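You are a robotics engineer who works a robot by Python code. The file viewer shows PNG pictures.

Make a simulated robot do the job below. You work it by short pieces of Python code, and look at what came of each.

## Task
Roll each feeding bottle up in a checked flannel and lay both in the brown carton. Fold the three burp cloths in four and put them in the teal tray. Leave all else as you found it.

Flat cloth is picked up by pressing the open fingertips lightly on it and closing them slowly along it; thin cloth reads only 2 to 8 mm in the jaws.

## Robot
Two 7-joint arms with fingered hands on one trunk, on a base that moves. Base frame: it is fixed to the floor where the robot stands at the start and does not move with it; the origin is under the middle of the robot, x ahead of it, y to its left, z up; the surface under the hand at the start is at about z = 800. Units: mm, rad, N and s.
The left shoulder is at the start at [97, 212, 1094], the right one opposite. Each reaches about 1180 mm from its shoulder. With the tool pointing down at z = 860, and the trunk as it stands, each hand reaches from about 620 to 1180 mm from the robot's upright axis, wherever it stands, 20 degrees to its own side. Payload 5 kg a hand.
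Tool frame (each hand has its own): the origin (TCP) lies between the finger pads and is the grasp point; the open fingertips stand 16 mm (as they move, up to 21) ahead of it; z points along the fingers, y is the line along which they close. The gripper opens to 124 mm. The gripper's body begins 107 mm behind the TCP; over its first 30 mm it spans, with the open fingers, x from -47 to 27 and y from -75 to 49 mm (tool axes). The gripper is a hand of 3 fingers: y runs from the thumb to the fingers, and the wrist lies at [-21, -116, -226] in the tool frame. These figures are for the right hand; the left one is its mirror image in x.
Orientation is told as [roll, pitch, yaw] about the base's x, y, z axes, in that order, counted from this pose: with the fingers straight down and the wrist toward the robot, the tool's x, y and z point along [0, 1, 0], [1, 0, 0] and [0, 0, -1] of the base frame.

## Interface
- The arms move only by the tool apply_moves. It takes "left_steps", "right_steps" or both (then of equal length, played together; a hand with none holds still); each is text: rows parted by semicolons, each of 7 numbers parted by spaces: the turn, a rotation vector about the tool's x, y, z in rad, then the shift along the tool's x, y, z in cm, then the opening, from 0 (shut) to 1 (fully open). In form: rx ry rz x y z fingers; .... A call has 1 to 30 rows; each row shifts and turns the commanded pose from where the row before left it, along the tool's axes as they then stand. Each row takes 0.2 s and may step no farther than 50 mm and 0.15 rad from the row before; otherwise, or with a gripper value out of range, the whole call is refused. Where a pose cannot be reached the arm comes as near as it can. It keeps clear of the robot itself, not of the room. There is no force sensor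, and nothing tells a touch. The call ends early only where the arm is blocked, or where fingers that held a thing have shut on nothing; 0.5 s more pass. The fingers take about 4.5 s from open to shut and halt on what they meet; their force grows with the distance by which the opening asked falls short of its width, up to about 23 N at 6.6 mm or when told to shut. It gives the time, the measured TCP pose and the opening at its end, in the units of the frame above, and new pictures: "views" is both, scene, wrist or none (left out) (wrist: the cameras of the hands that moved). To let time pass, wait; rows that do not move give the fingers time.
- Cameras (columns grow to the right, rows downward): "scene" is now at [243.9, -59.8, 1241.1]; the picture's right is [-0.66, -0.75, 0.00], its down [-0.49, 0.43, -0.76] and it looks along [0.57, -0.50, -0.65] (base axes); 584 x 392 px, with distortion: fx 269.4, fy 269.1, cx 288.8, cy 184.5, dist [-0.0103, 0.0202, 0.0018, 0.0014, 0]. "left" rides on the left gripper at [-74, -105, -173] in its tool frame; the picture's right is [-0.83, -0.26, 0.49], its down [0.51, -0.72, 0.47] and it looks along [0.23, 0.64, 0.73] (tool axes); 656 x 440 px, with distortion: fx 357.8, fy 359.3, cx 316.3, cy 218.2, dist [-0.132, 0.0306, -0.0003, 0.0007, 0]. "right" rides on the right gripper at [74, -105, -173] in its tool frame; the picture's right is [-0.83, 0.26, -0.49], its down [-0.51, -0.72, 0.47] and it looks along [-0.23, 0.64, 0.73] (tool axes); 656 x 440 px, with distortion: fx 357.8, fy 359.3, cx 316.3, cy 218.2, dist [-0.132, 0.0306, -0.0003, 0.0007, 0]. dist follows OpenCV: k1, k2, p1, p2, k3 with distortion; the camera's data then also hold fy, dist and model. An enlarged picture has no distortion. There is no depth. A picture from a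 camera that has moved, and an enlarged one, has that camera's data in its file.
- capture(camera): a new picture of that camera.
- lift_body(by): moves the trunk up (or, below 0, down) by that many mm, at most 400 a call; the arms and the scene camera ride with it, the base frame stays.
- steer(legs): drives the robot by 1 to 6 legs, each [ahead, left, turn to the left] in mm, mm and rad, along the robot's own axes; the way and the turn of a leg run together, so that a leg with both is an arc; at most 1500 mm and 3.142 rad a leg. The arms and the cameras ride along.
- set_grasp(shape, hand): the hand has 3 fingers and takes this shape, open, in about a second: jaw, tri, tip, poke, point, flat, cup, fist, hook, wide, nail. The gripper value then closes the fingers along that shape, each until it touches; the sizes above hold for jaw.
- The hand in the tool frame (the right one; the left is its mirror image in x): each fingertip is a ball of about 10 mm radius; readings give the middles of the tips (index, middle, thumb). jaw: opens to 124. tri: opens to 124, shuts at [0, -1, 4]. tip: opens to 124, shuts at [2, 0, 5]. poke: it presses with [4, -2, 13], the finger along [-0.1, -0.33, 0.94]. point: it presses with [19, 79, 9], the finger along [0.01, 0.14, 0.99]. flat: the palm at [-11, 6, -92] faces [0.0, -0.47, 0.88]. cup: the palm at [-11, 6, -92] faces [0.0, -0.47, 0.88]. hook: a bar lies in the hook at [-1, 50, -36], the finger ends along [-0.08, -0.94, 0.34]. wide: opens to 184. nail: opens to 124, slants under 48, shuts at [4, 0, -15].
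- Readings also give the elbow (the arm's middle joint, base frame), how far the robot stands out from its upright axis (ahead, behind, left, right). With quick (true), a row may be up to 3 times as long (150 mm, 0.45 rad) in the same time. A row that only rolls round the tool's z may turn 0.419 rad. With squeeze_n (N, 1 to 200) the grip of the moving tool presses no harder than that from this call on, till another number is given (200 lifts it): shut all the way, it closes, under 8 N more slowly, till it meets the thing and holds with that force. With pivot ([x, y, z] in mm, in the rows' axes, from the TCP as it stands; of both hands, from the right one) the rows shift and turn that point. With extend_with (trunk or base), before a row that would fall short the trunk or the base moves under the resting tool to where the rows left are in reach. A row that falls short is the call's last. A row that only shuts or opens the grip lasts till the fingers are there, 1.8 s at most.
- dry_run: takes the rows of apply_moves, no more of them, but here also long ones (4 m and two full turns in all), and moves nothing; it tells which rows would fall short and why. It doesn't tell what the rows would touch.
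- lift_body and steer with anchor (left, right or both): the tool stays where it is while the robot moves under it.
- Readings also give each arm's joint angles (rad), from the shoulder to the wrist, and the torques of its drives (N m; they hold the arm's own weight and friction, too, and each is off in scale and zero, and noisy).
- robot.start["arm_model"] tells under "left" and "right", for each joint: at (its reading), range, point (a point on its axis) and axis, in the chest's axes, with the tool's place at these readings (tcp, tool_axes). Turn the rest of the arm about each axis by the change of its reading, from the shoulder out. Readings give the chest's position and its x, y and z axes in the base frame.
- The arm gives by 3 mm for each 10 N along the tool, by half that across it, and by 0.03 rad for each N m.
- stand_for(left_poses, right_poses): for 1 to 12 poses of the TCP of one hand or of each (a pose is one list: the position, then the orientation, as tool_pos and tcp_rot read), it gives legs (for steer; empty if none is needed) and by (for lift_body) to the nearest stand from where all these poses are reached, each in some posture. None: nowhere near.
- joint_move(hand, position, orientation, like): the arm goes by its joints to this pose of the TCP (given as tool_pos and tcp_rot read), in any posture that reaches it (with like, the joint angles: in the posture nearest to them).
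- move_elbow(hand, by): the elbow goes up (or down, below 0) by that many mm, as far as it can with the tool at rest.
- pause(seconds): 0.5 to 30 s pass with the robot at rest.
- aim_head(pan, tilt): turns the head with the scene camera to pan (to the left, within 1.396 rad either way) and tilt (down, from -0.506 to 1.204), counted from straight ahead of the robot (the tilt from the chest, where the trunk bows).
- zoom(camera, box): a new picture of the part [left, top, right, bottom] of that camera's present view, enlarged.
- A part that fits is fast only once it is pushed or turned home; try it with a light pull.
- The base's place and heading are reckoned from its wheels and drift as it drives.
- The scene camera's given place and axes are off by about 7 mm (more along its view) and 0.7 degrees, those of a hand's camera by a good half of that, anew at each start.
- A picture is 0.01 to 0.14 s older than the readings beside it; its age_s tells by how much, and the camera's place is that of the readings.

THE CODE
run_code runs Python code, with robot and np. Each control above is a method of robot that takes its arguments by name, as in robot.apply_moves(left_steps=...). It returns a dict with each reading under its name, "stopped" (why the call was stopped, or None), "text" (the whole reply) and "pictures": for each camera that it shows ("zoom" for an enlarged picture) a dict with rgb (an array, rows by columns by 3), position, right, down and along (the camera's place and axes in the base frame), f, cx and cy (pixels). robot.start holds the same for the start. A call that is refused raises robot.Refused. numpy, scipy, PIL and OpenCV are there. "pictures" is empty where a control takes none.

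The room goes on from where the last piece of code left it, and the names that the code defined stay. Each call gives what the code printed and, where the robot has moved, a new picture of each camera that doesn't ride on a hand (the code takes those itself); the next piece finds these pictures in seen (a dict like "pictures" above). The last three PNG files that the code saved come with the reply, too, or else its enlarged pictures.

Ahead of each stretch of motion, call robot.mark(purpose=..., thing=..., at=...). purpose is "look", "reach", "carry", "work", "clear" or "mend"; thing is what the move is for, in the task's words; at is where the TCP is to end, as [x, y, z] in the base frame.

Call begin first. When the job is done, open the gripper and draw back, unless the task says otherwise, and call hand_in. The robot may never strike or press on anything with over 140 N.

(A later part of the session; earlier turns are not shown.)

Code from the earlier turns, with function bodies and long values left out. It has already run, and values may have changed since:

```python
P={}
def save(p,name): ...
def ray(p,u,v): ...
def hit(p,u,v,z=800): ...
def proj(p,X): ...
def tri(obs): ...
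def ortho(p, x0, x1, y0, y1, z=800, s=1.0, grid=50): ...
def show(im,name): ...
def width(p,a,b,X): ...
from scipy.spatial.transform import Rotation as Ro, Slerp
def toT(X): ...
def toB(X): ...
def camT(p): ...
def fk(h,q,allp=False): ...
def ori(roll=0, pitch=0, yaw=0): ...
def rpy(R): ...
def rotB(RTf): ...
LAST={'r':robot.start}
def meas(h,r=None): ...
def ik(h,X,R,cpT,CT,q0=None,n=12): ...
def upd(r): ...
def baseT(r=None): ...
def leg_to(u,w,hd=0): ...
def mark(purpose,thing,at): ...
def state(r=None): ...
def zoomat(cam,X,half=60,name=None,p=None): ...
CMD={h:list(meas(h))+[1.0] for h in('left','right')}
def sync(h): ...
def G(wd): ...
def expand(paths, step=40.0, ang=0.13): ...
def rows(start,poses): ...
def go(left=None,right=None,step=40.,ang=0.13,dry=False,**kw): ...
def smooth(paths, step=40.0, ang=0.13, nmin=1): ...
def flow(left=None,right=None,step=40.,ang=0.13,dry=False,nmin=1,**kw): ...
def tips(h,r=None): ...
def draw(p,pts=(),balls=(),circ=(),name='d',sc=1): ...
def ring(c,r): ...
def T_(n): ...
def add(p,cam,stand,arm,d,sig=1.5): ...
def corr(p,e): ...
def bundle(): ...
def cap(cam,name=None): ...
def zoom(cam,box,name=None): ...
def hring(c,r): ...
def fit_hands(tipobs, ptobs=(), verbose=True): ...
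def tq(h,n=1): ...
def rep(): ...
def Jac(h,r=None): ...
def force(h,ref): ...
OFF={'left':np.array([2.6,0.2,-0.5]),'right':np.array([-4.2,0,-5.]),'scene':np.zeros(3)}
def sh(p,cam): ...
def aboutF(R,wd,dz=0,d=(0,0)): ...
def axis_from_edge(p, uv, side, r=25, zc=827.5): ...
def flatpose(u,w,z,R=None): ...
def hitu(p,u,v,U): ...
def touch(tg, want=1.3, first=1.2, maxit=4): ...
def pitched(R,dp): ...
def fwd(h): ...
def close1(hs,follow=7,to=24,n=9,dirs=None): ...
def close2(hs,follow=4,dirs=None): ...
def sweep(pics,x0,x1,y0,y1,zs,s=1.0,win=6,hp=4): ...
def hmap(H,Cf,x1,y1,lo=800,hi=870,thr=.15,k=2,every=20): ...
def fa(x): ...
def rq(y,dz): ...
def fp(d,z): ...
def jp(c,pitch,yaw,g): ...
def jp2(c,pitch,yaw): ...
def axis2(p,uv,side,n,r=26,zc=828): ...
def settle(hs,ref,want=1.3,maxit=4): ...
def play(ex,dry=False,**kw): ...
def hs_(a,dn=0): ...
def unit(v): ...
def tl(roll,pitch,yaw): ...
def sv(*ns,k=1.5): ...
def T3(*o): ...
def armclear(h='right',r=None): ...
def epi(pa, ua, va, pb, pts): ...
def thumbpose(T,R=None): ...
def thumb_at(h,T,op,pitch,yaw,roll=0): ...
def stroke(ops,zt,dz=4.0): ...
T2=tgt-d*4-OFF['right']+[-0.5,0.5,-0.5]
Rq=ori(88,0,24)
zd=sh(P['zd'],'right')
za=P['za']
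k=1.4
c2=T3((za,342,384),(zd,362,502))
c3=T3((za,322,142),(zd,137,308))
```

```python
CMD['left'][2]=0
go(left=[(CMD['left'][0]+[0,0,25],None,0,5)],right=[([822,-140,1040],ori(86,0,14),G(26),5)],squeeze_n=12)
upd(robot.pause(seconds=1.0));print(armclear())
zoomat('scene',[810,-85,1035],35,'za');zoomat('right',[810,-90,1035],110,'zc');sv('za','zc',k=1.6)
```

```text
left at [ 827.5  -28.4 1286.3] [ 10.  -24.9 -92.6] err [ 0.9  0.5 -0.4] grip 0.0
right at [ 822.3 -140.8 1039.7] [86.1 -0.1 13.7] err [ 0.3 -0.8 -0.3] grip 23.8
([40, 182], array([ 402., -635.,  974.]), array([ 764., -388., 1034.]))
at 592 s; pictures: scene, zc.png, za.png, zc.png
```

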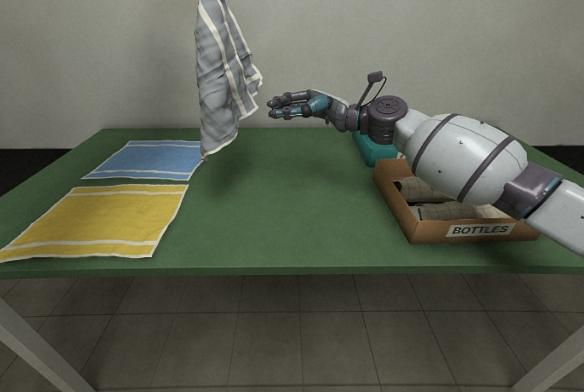

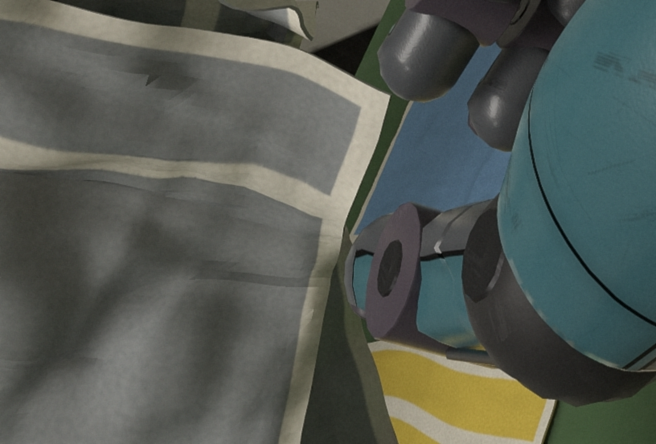

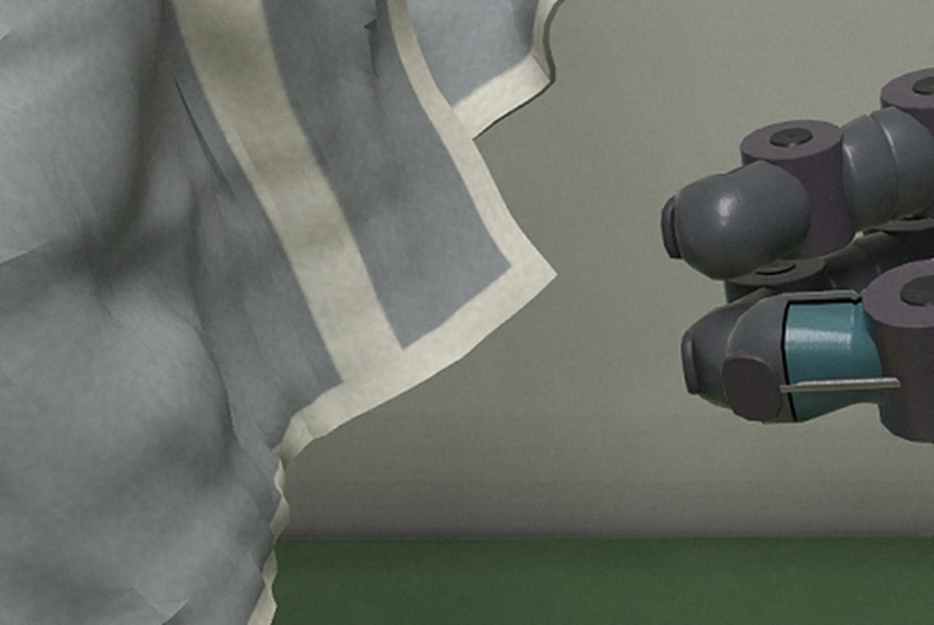

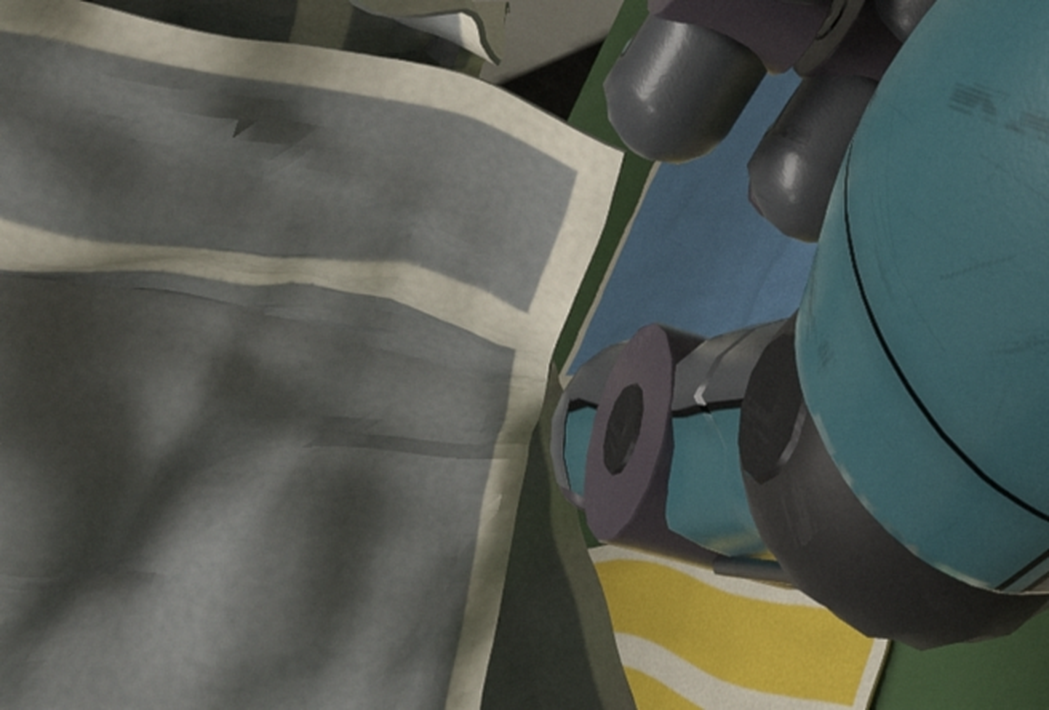

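```python
zc=sh(P['zc'],'right');za=P['za'];k=1.6
c0=T3((za,557,274),(zc,623,152));c1=T3((za,510,264),(zc,576,170));c2=T3((za,403,349),(zc,529,312));c3=T3((za,366,24),(zc,235,135));c4=T3((za,475,137),(zc,497,63));c5=T3((za,553,80),(zc,462,15))
for c in (c0,c1,c2,c3,c4,c5): print(c)
```

```text
(array([ 836.99,  -98.04, 1033.78]), [1.1, 1.1])
(array([ 833.17,  -89.97, 1036.84]), [1.2, 1.2])
(array([ 814.05,  -72.01, 1027.54]), [1.3, 1.3])
(array([ 815.66,  -70.15, 1084.03]), [1.4, 1.4])
(array([ 843.87,  -83.97, 1055.8 ]), [2.1, 2.1])
(array([ 841.85,  -98.9 , 1067.39]), [1.3, 1.3])
at 592 s; pictures: none, as the robot has not moved
```

```python
R0=ori(86,0,38)
for s in (1,-1):
    Rq=R0@Ro.from_rotvec([0,0,s*np.radians(30)]).as_matrix()
    if Rq[2,1]<0: break
d=Rq[:,2];print(Rq.round(2))
T=np.array([821,-79,1036.])-d*4-OFF['right']+[-0.5,0.5,-0.5]
wr=[(T-d*52+[0,0,-3],Rq,G(26)),(T-d*25+[0,0,-2],Rq,G(26)),(T,Rq,G(26))]
flow(right=wr,step=20)
print(tips('right')+OFF['right'],armclear())
zoomat('scene',[820,-80,1036],30,'za');zoomat('right',[820,-80,1036],110,'zc');sv('za','zc',k=1.6)
```

```text
[[ 0.36  0.7  -0.61]
 [ 0.36  0.51  0.79]
 [ 0.86 -0.5  -0.07]]
right at [ 827.9  -81.7 1040.1] [85.3 30.  35.7] err [ 0.8 -0.1 -0.7] grip 23.8
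[[ 845.52  -74.91 1044.02]
 [ 831.39  -54.23 1040.89]
 [ 803.43  -95.7  1034.81]] ([7, 227], array([ 475., -503., 1050.]), array([ 769., -143.,  800.]))
at 595 s; pictures: scene, zc.png, za.png, zc.png
```

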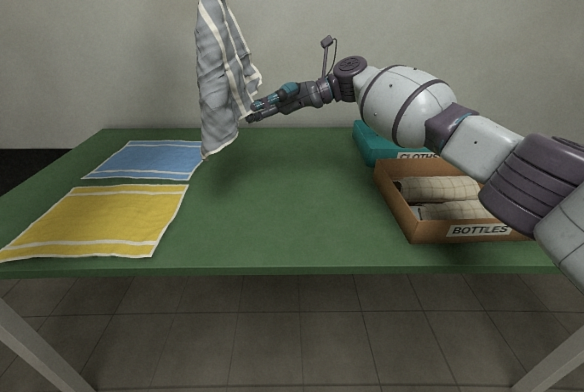

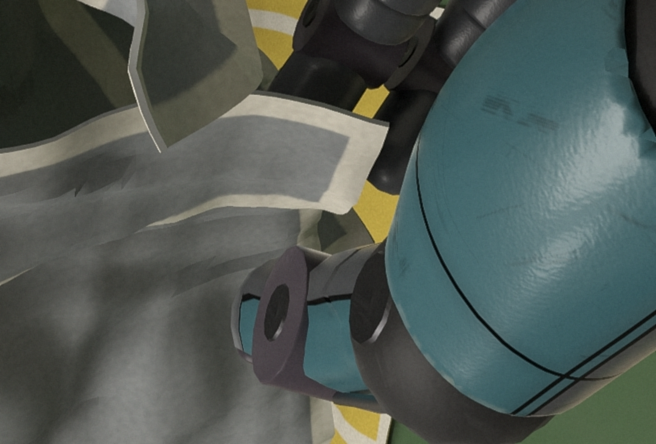

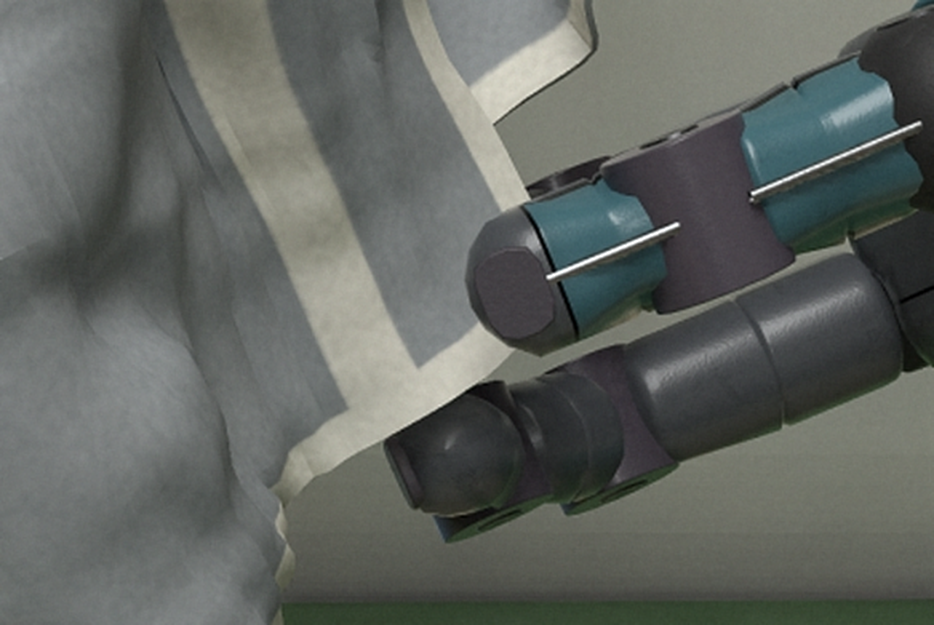

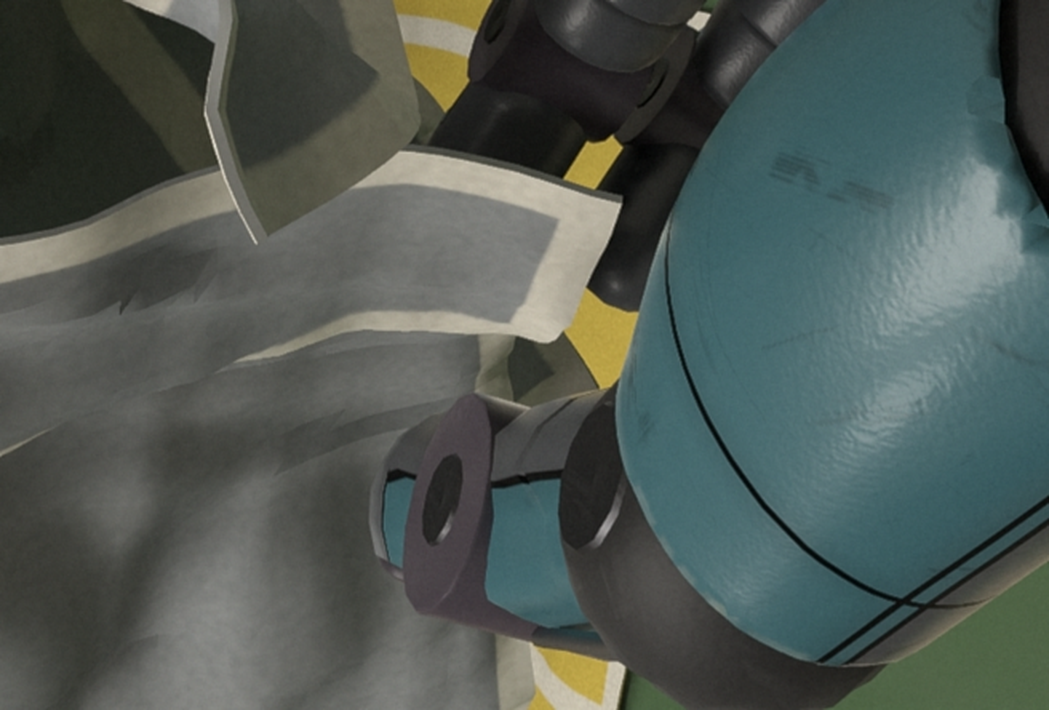

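```python
R0=np.array([[0,1,0],[1,0,0],[0,0,-1.]])
import types
used=set()
for nme,fn in list(globals().items()):
    if isinstance(fn,types.FunctionType) and fn.__globals__ is globals():
        def names(co):
            s=set(co.co_names)
            for c in co.co_consts:
                if isinstance(c,types.CodeType): s|=names(c)
            return s
        used|={x for x in names(fn.__code__) if x in globals() and not callable(globals()[x]) and not isinstance(globals()[x],types.ModuleType)}
print(sorted(used))
print(np.abs(meas('right')[1]-CMD['right'][1]).max(),tips('right')+OFF['right'],armclear())
X=CMD['right'][0].copy()
go(right=[(X+d*3+[0,0,5],None,G(14),3),(None,None,0,4)],squeeze_n=12)
print(LAST['r']['right_fingertips'],armclear())
zoomat('scene',[820,-80,1036],30,'za');zoomat('right',[820,-80,1036],110,'zc');sv('za','zc',k=1.6)
```

```text
['AM', 'CE', 'CMD', 'Cc', 'F', 'LAST', 'OBS', 'OFF', 'P', 'R0', 'RT', 'Rf', 'Rs', 'SIG', 'T', 'TH', 'TIPS', 'arc', 'c0', 'k', 'nn', 'robot', 'th', 'tipm', 'yc', 'zd']
0.0017399265517461515 [[ 839.76  -63.56 1031.38]
 [ 831.62  -71.7  1008.92]
 [ 804.09  -91.92 1045.95]] ([101, 173], array([ 475., -503., 1050.]), array([ 878., -325., 1096.]))
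right at [ 825.7  -79.8 1045.1] [85.4 30.  35.7] err [ 0.4 -0.5 -0.5] grip 4.6
[[8.6, 9.0, 5.0], [-15.5, 8.8, 3.3], [0.5, -9.2, 1.7]] ([106, 178], array([ 474., -506., 1055.]), array([ 876., -323., 1101.]))
at 598 s; pictures: scene, zc.png, za.png, zc.png
```

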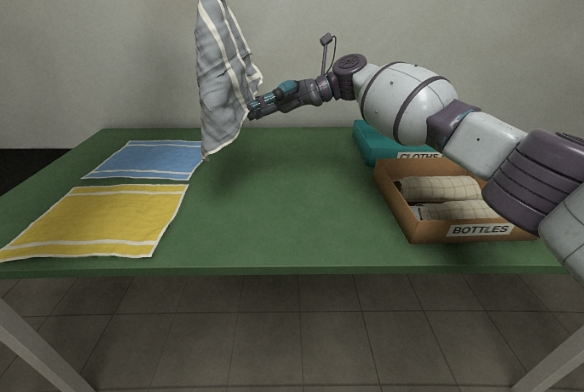

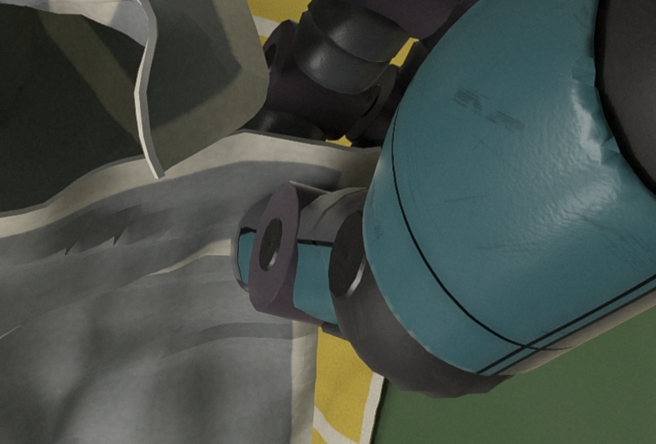

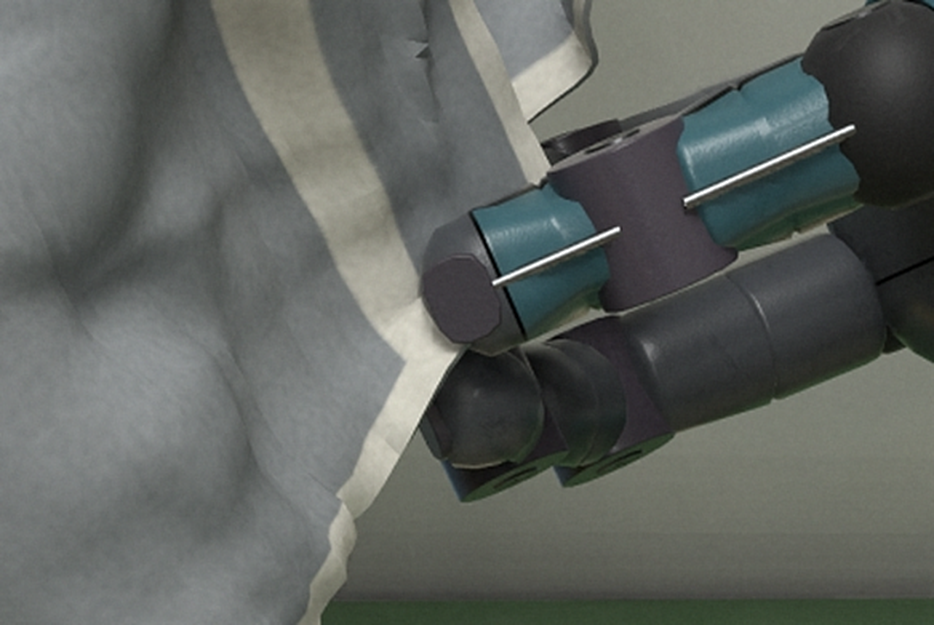

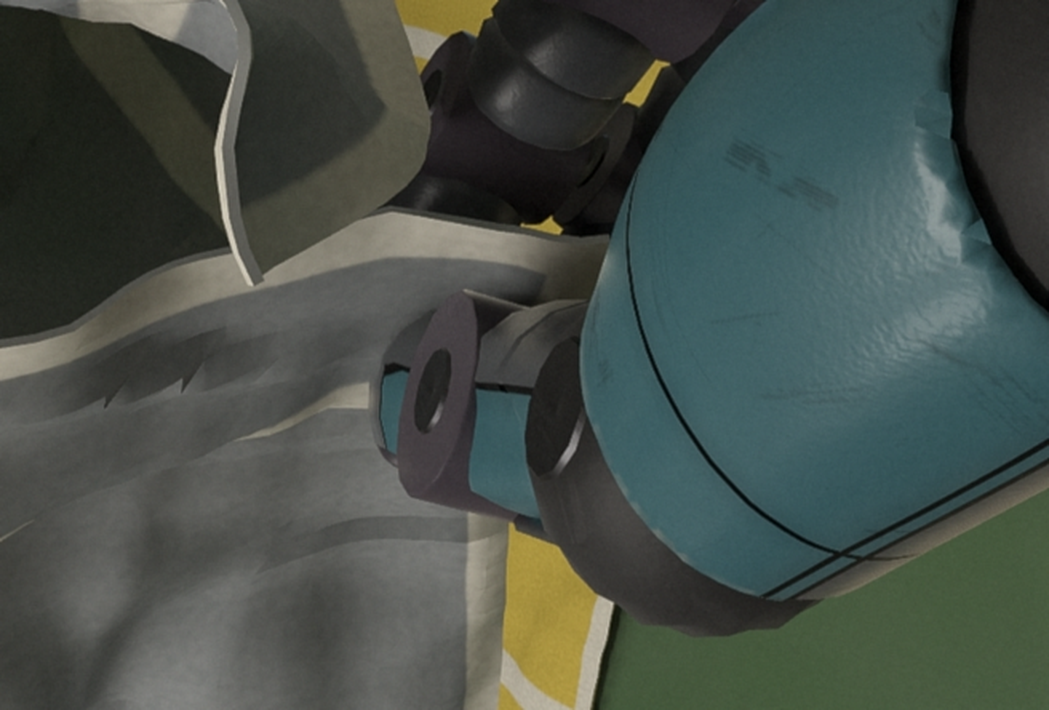

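```python
mark('mend','grey burp cloth, spread between the hands',[770,-240,1090])
wl=[([815,-5,1235],tl(-22,-10,-65),0),([790,15,1160],tl(-18,-12,-30),0),([760,24,1095],ori(-14,-12,-4),0)]
wr=[([815,-150,1055],ori(68,16,28),0),([790,-215,1075],ori(44,0,16),0),([760,-236,1095],ori(20,-12,4),0)]
for a_,b_ in zip(wl,wr): print(np.linalg.norm(np.array(a_[0])-b_[0]))
flow(left=wl,right=wr,step=20,squeeze_n=12)
print(LAST['r']['left_fingertips'],LAST['r']['right_fingertips'],armclear())
zoom('scene',[150,30,370,230],'za');cap('left','nl');cap('right','nr');sv('za','nl','nr',k=1.6)
```

```text
231.1384866265244
245.20399670478457
260.0
left at [ 761.4   24.1 1094.4] [-13.9 -12.1  -3.9] err [ 1.4  0.1 -0.6] grip 0.0
right at [ 760.2 -236.1 1095.2] [ 20.  -11.9   4.1] err [ 0.2 -0.1  0.2] grip 4.3
[[-10.6, 5.0, 5.6], [15.9, 3.3, 4.7], [0.6, -9.5, 5.1]] [[8.5, 9.5, 4.7], [-15.5, 8.8, 3.3], [-1.7, -7.7, 1.6]] ([295, 448], array([ 354., -700., 1215.]), array([ 612., -344., 1272.]))
at 604 s; pictures: scene, za.png, nl.png, nr.png
```

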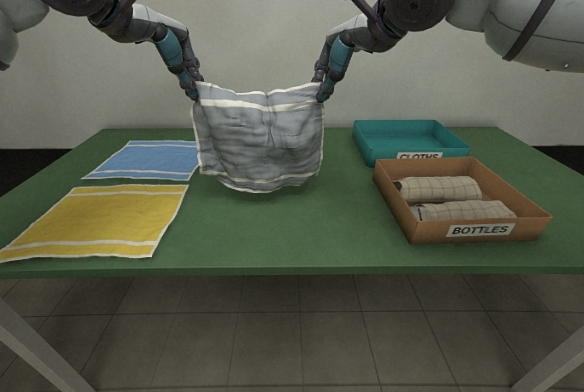

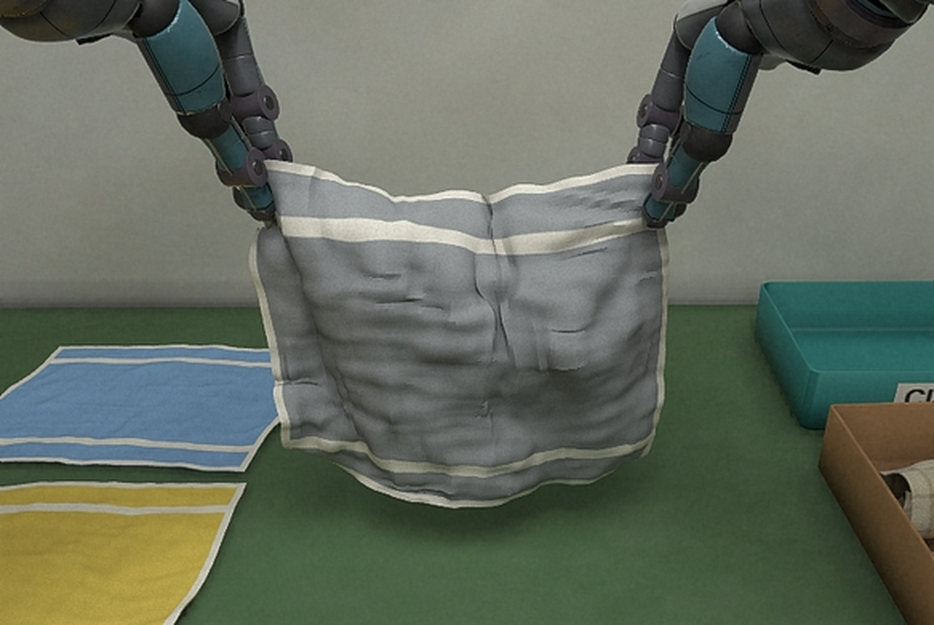

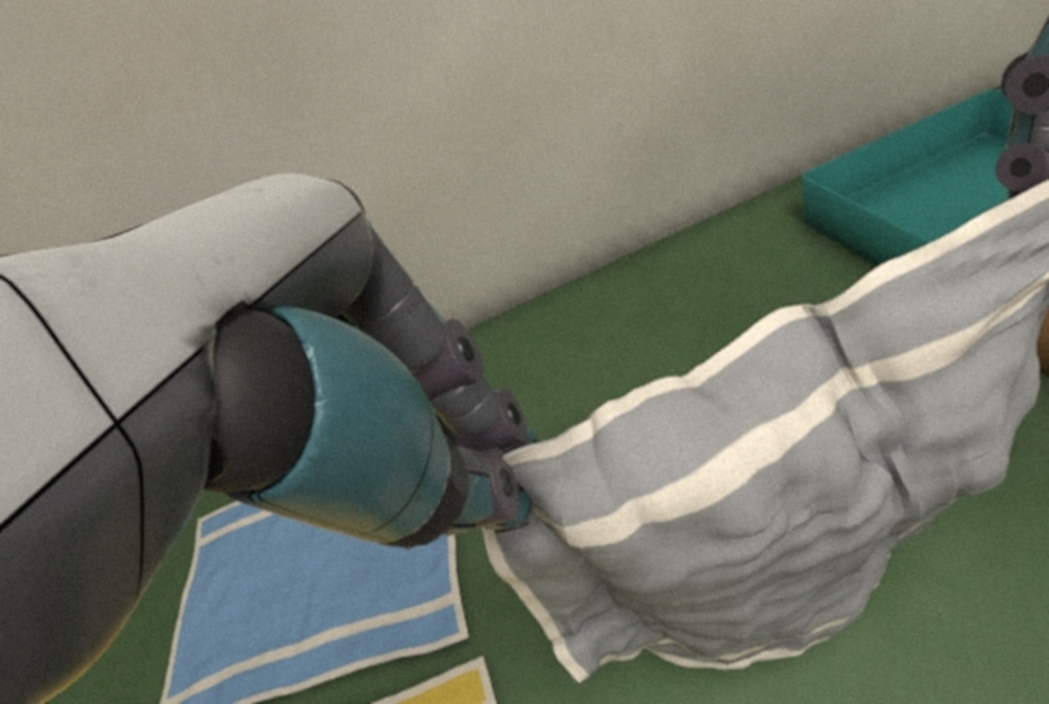

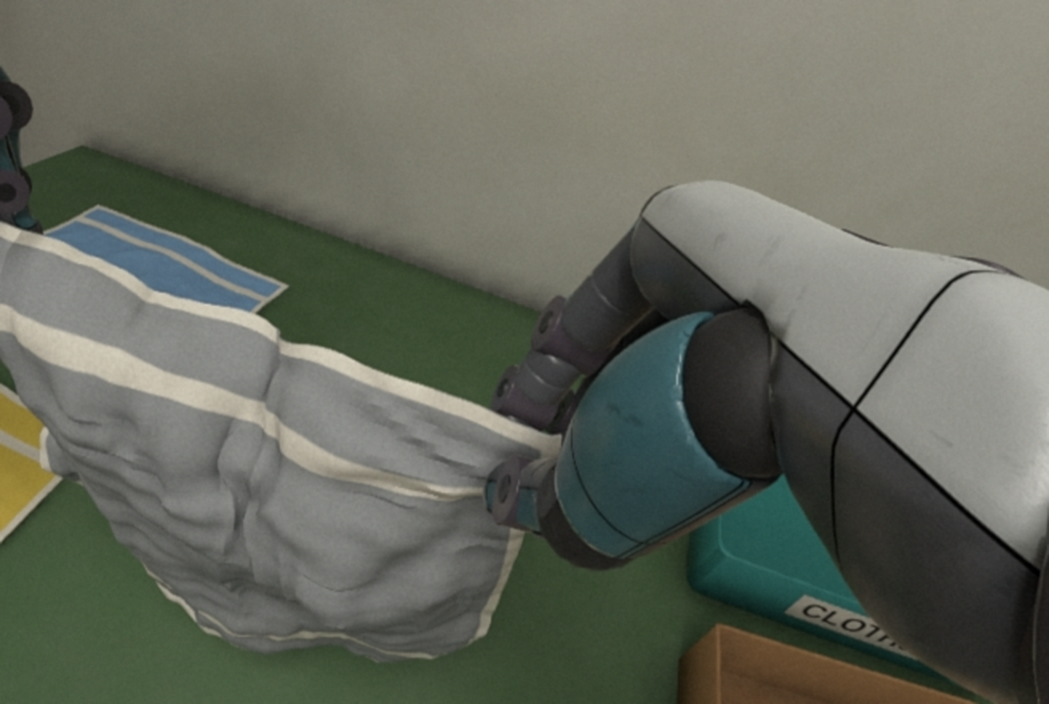

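```python
mark('work','grey burp cloth, first fold',[735,-241,925])
def both(u,z,p,wl_=29,wr_=-241,rl=-12,rr=18,g=0): return ([u-2,wl_,z-4],ori(rl,p,-4),g),([u+4,wr_,z+3],ori(rr,p,4),g)
pts=[both(850,1095,-10),both(915,1068,-12),both(880,1035,-20),both(810,985,-24),both(735,928,-20)]
flow(left=[p[0] for p in pts],right=[p[1] for p in pts],step=24,squeeze_n=12)
print(armclear())
zoom('scene',[160,100,360,240],'za');cap('left','nl');cap('right','nr');sv('za','nl','nr',k=1.6)
```

```text
left at [733.7  29.2 923.9] [-11.9 -20.2  -3.7] err [ 0.7  0.2 -0.1] grip 0.0
right at [ 739.4 -240.8  930.2] [ 17.9 -20.3   3.9] err [ 0.4  0.2 -0.8] grip 4.3
([137, 374], array([ 348., -727., 1119.]), array([ 565., -343., 1086.]))
at 609 s; pictures: scene, za.png, nl.png, nr.png
```

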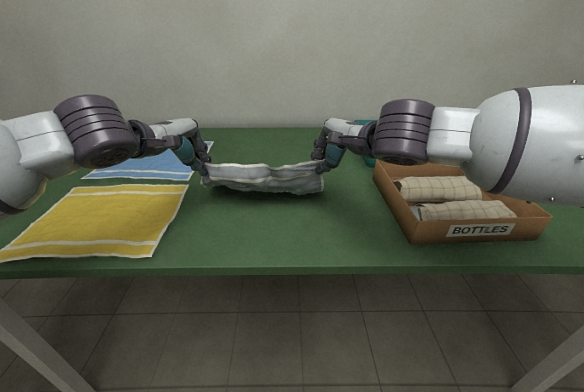

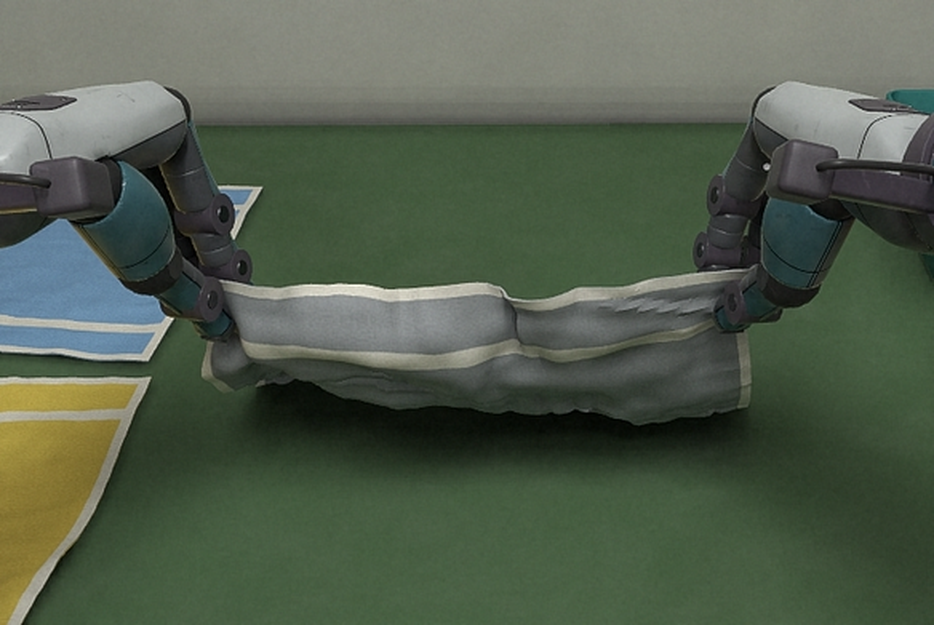

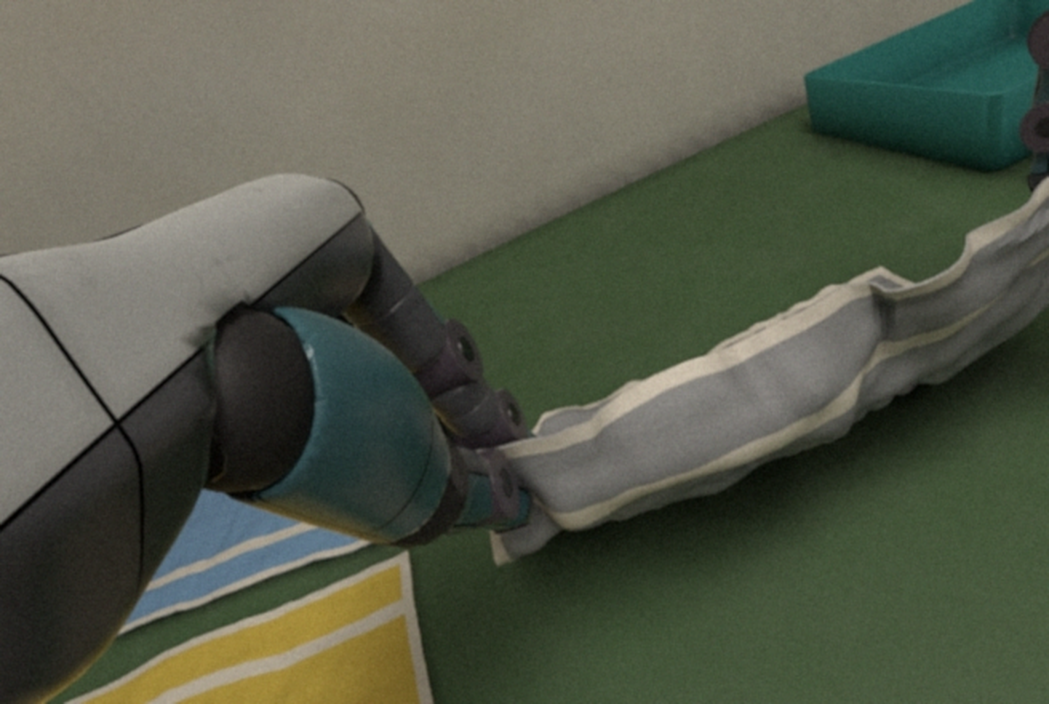

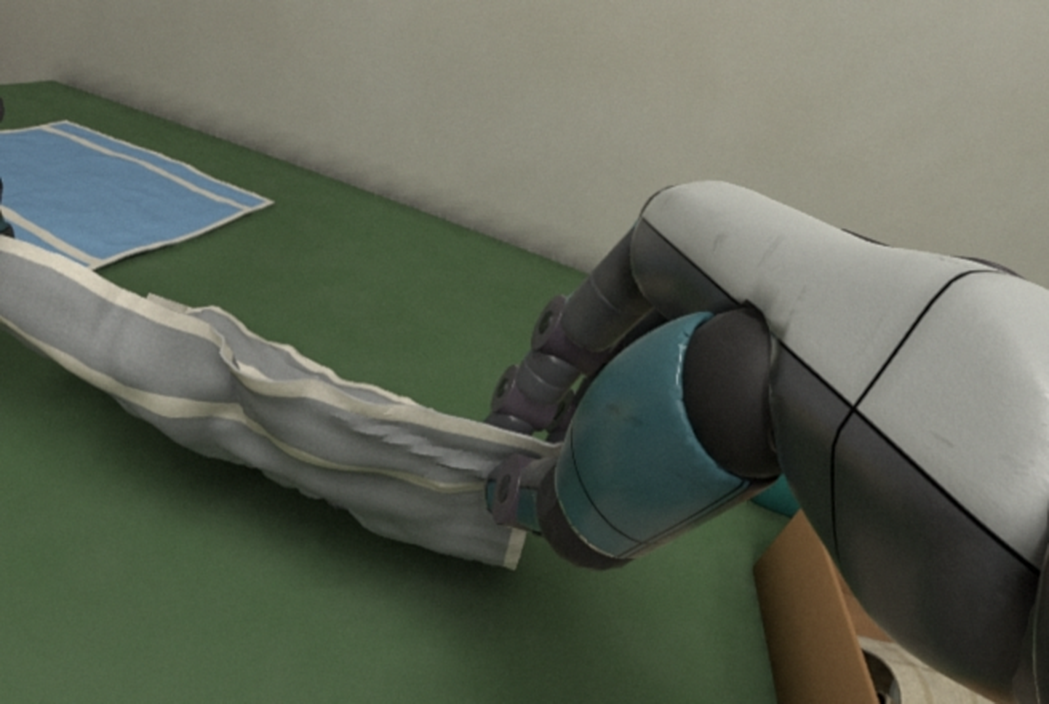

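```python
pts=[both(690,872,-24)]
go(left=[p[0] for p in pts],right=[p[1] for p in pts],step=22)
print(armclear())
zoom('scene',[170,125,350,245],'za');cap('left','nl');cap('right','nr');sv('za','nl','nr',k=1.6)
```

```text
left at [688.9  28.7 867.8] [-12.1 -24.   -4. ] err [ 0.9 -0.3 -0.2] grip 0.0
right at [ 694.1 -241.   874.6] [ 18.  -23.9   4. ] err [ 0.1 -0.  -0.4] grip 4.3
([102, 393], array([ 329., -744., 1074.]), array([ 510., -344., 1018.]))
at 611 s; pictures: scene, za.png, nl.png, nr.png
```

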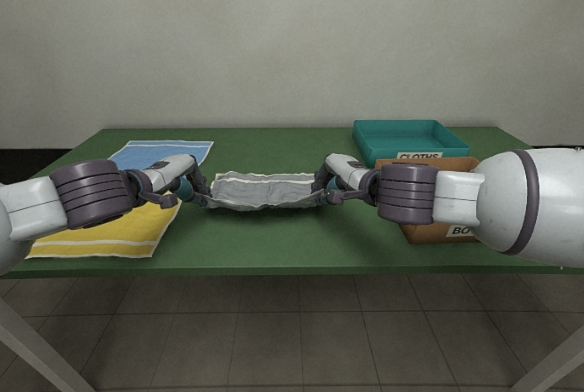

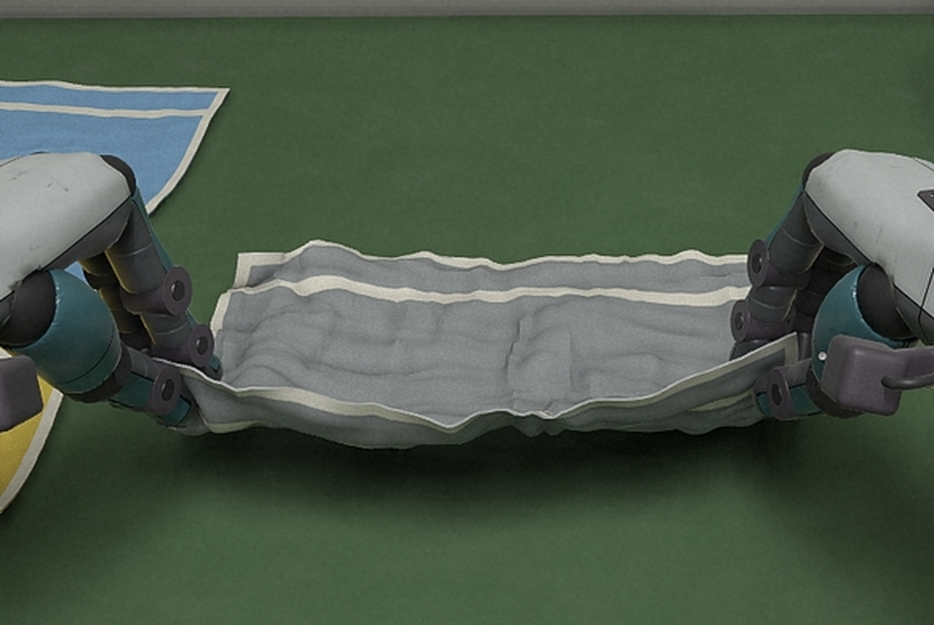

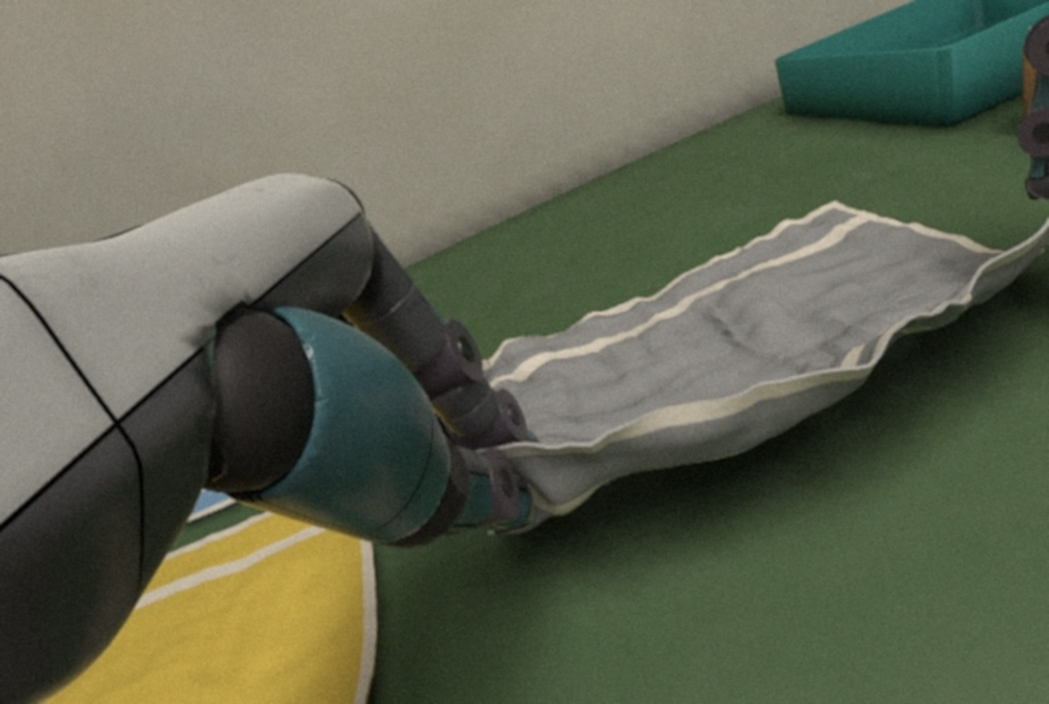

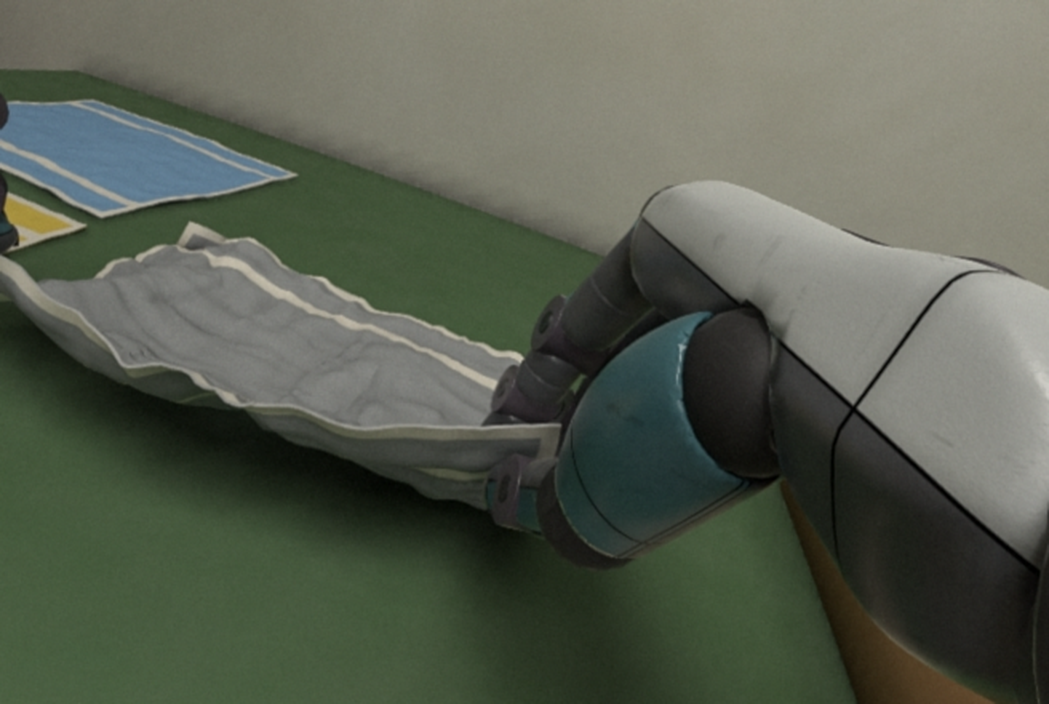

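```python
k=1.6;za=P['za'];nl=sh(P['nl'],'left');nr=sh(P['nr'],'right')
print('left far',T3((za,238,253),(nr,190,222)),hit(za,238/k,253/k,806))
print('right far',hit(nl,835/k,202/k,806),hit(za,745/k,255/k,806))
print('mid',hit(za,500/k,265/k,806))
print('right side',hit(nl,920/k,225/k,806),'left side',hit(za,212/k,320/k,806))
print('top corner right',T3((za,797,333),(nr,559,424)))
print(tips('left')+OFF['left'],tips('right')+OFF['right'])
```

```text
left far (array([864.62,  45.19, 827.5 ]), [1.2, 1.2]) [901.34  56.26 806.  ]
right far [ 891.96 -265.49  806.  ] [ 897.61 -248.34  806.  ]
mid [ 887.15 -102.08  806.  ]
right side [ 810.71 -266.06  806.  ] left side [830.63  55.31 806.  ]
top corner right (array([ 709.57, -252.19,  880.46]), [1.3, 1.3])
[[696.62  16.95 866.36]
 [698.78  42.96 861.4 ]
 [684.93  28.85 858.76]] [[ 698.64 -230.86  871.77]
 [ 702.08 -253.93  865.9 ]
 [ 683.78 -242.59  864.61]]
at 611 s; pictures: none, as the robot has not moved
```

```python
mark('work','grey burp cloth, first fold',[856,-243,850])
pts=[both(722,908,-16),both(772,920,-6),both(825,890,6,30,-243,-10,14),both(852,852,14,30,-243,-8,12)]
flow(left=[p[0] for p in pts],right=[p[1] for p in pts],step=24,squeeze_n=12)
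print(armclear())
zoom('scene',[180,115,350,230],'za');cap('left','nl');cap('right','nr');sv('za','nl','nr',k=1.6)
```

```text
left at [851.4  30.1 846.4] [-8.2 14.  -4. ] err [ 1.4  0.1 -1.6] grip 0.0
right at [ 857.3 -243.   854.3] [12.  14.   3.9] err [ 1.3 -0.  -0.7] grip 4.3
([140, 217], array([ 449., -580., 1128.]), array([ 802., -315., 1093.]))
at 614 s; pictures: scene, za.png, nl.png, nr.png
```

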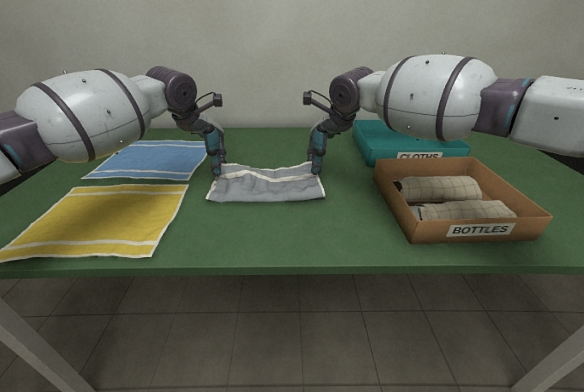

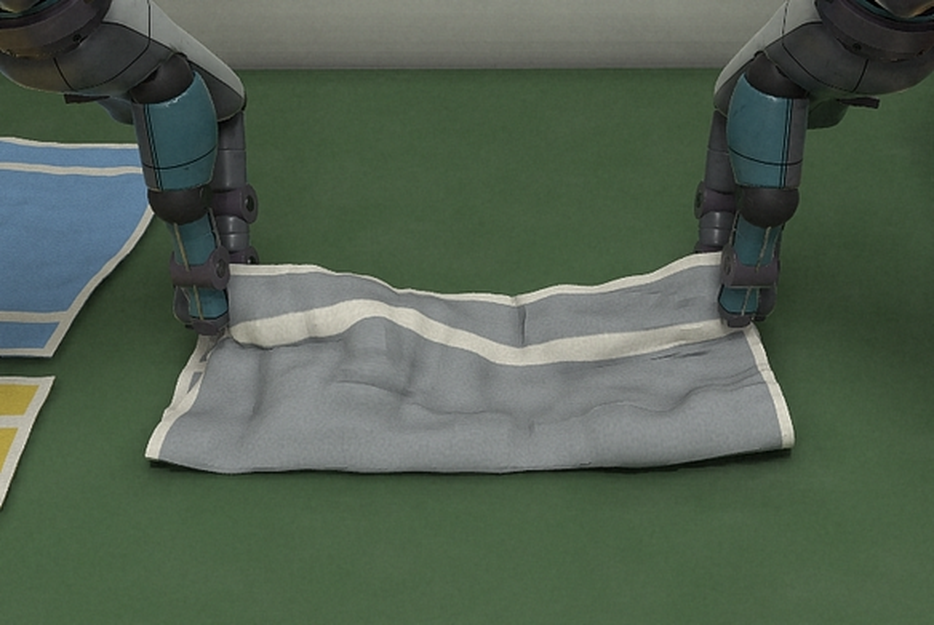

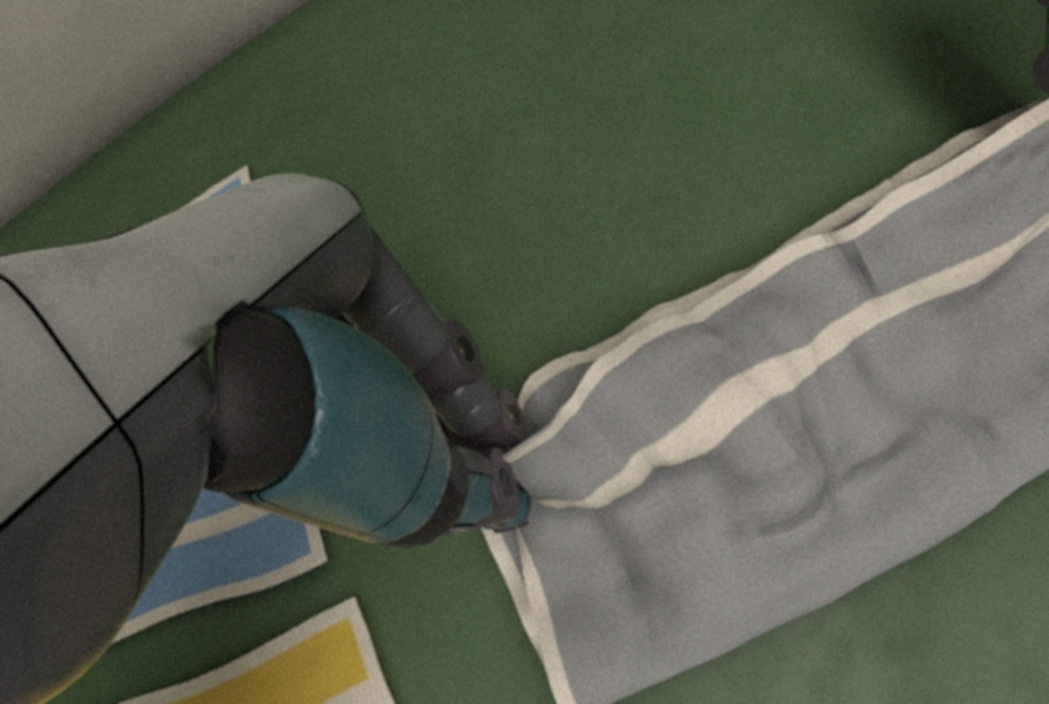

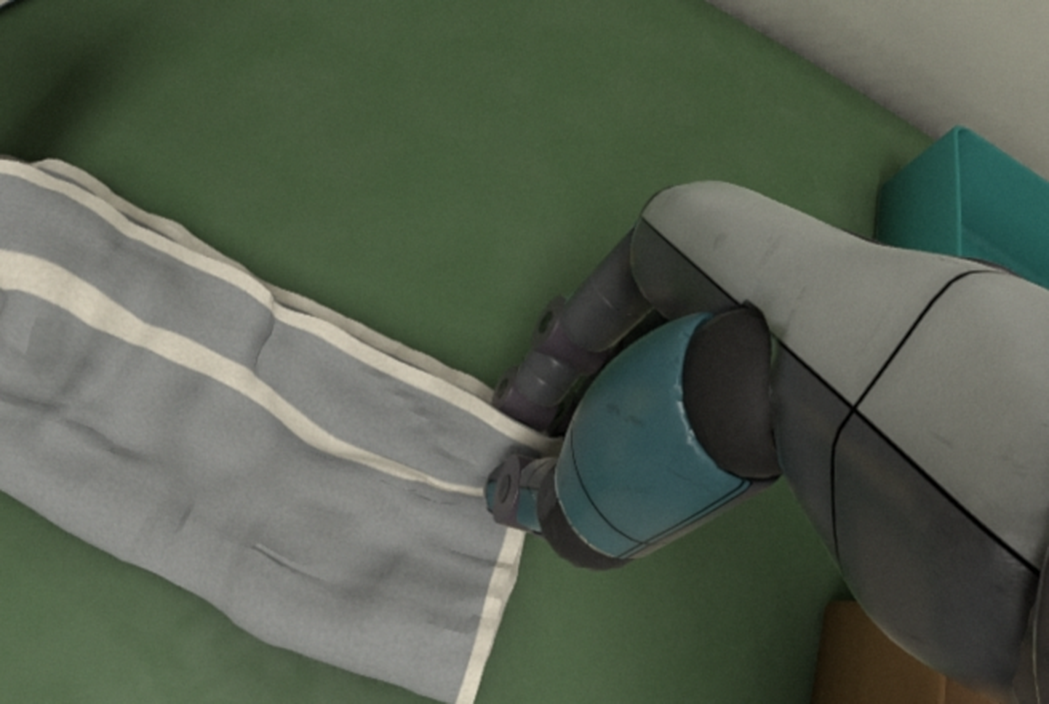

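```python
k=1.6;za=P['za'];nl=sh(P['nl'],'left');nr=sh(P['nr'],'right')
print('fold L',hit(za,146/k,458/k,812),'fold R',hit(za,793/k,447/k,812),'mid',hit(za,500/k,472/k,808))
print('lower far',hit(nr,400/k,343/k,808),hit(nl,880/k,183/k,808),hit(nl,650/k,313/k,812))
print('top mid',T3((za,515,296),(nl,835,233),(nr,272,305)))
print('right side',hit(nr,520/k,560/k,808))
```

```text
fold L [760.99  51.02 812.  ] fold R [ 768.47 -268.14  812.  ] mid [ 754.13 -123.16  808.  ]
lower far [ 889.34 -177.74  808.  ] [ 892.97 -173.76  808.  ] [891.69 -53.5  812.  ]
top mid (array([ 870.22, -127.15,  836.84]), [1.5, 2.1, 3.3])
right side [ 825.96 -267.16  808.  ]
at 614 s; pictures: none, as the robot has not moved
```

```python
pts=[both(861,832,16,30,-242,-6,9)]
go(left=[(*p[0],2) for p in pts],right=[(*p[1],2) for p in pts])
mark('clear','grey burp cloth',[850,-225,900])
pts=[both(871,833,14,30,-242,-6,9,G(22))]
go(left=[(*p[0],5) for p in pts],right=[(*p[1],5) for p in pts])
wl=[([884,32,842],ori(-6,10,-4),G(26)),([885,36,880],ori(-4,0,-15),G(20)),([850,30,905],ori(0,-18,-45),G(8))]
wr=[([890,-244,849],ori(9,10,4),G(28)),([890,-248,885],ori(5,2,20),G(30)),([850,-250,895],ori(0,-2,60),G(30))]
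flow(left=wl,right=wr,step=22)
print(armclear())
zoom('scene',[190,130,340,225],'za');cap('left','nl');cap('right','nr');sv('za','nl','nr',k=1.6)
```

```text
left at [859.9  30.5 827.2] [-6.  15.9 -3.9] err [ 0.9  0.5 -0.8] grip 0.0
right at [ 865.5 -242.6  834.2] [ 9.  16.   3.9] err [ 0.5 -0.6 -0.8] grip 4.3
left at [869.8  29.7 829. ] [-5.8 13.9 -3.9] err [ 0.8 -0.3 -0. ] grip 22.6
right at [ 875.  -242.5  835.9] [ 8.8 14.1  3.9] err [-0.  -0.5 -0.1] grip 21.2
left at [850.9  30.1 904.8] [  0.1 -18.3 -45. ] err [ 0.9  0.1 -0.2] grip 10.7
right at [ 850.8 -250.   895.1] [-0.2 -2.1 60.3] err [0.8 0.  0.1] grip 29.0
([139, 218], array([ 436., -609., 1094.]), array([ 807., -368., 1117.]))
at 620 s; pictures: scene, za.png, nl.png, nr.png
```

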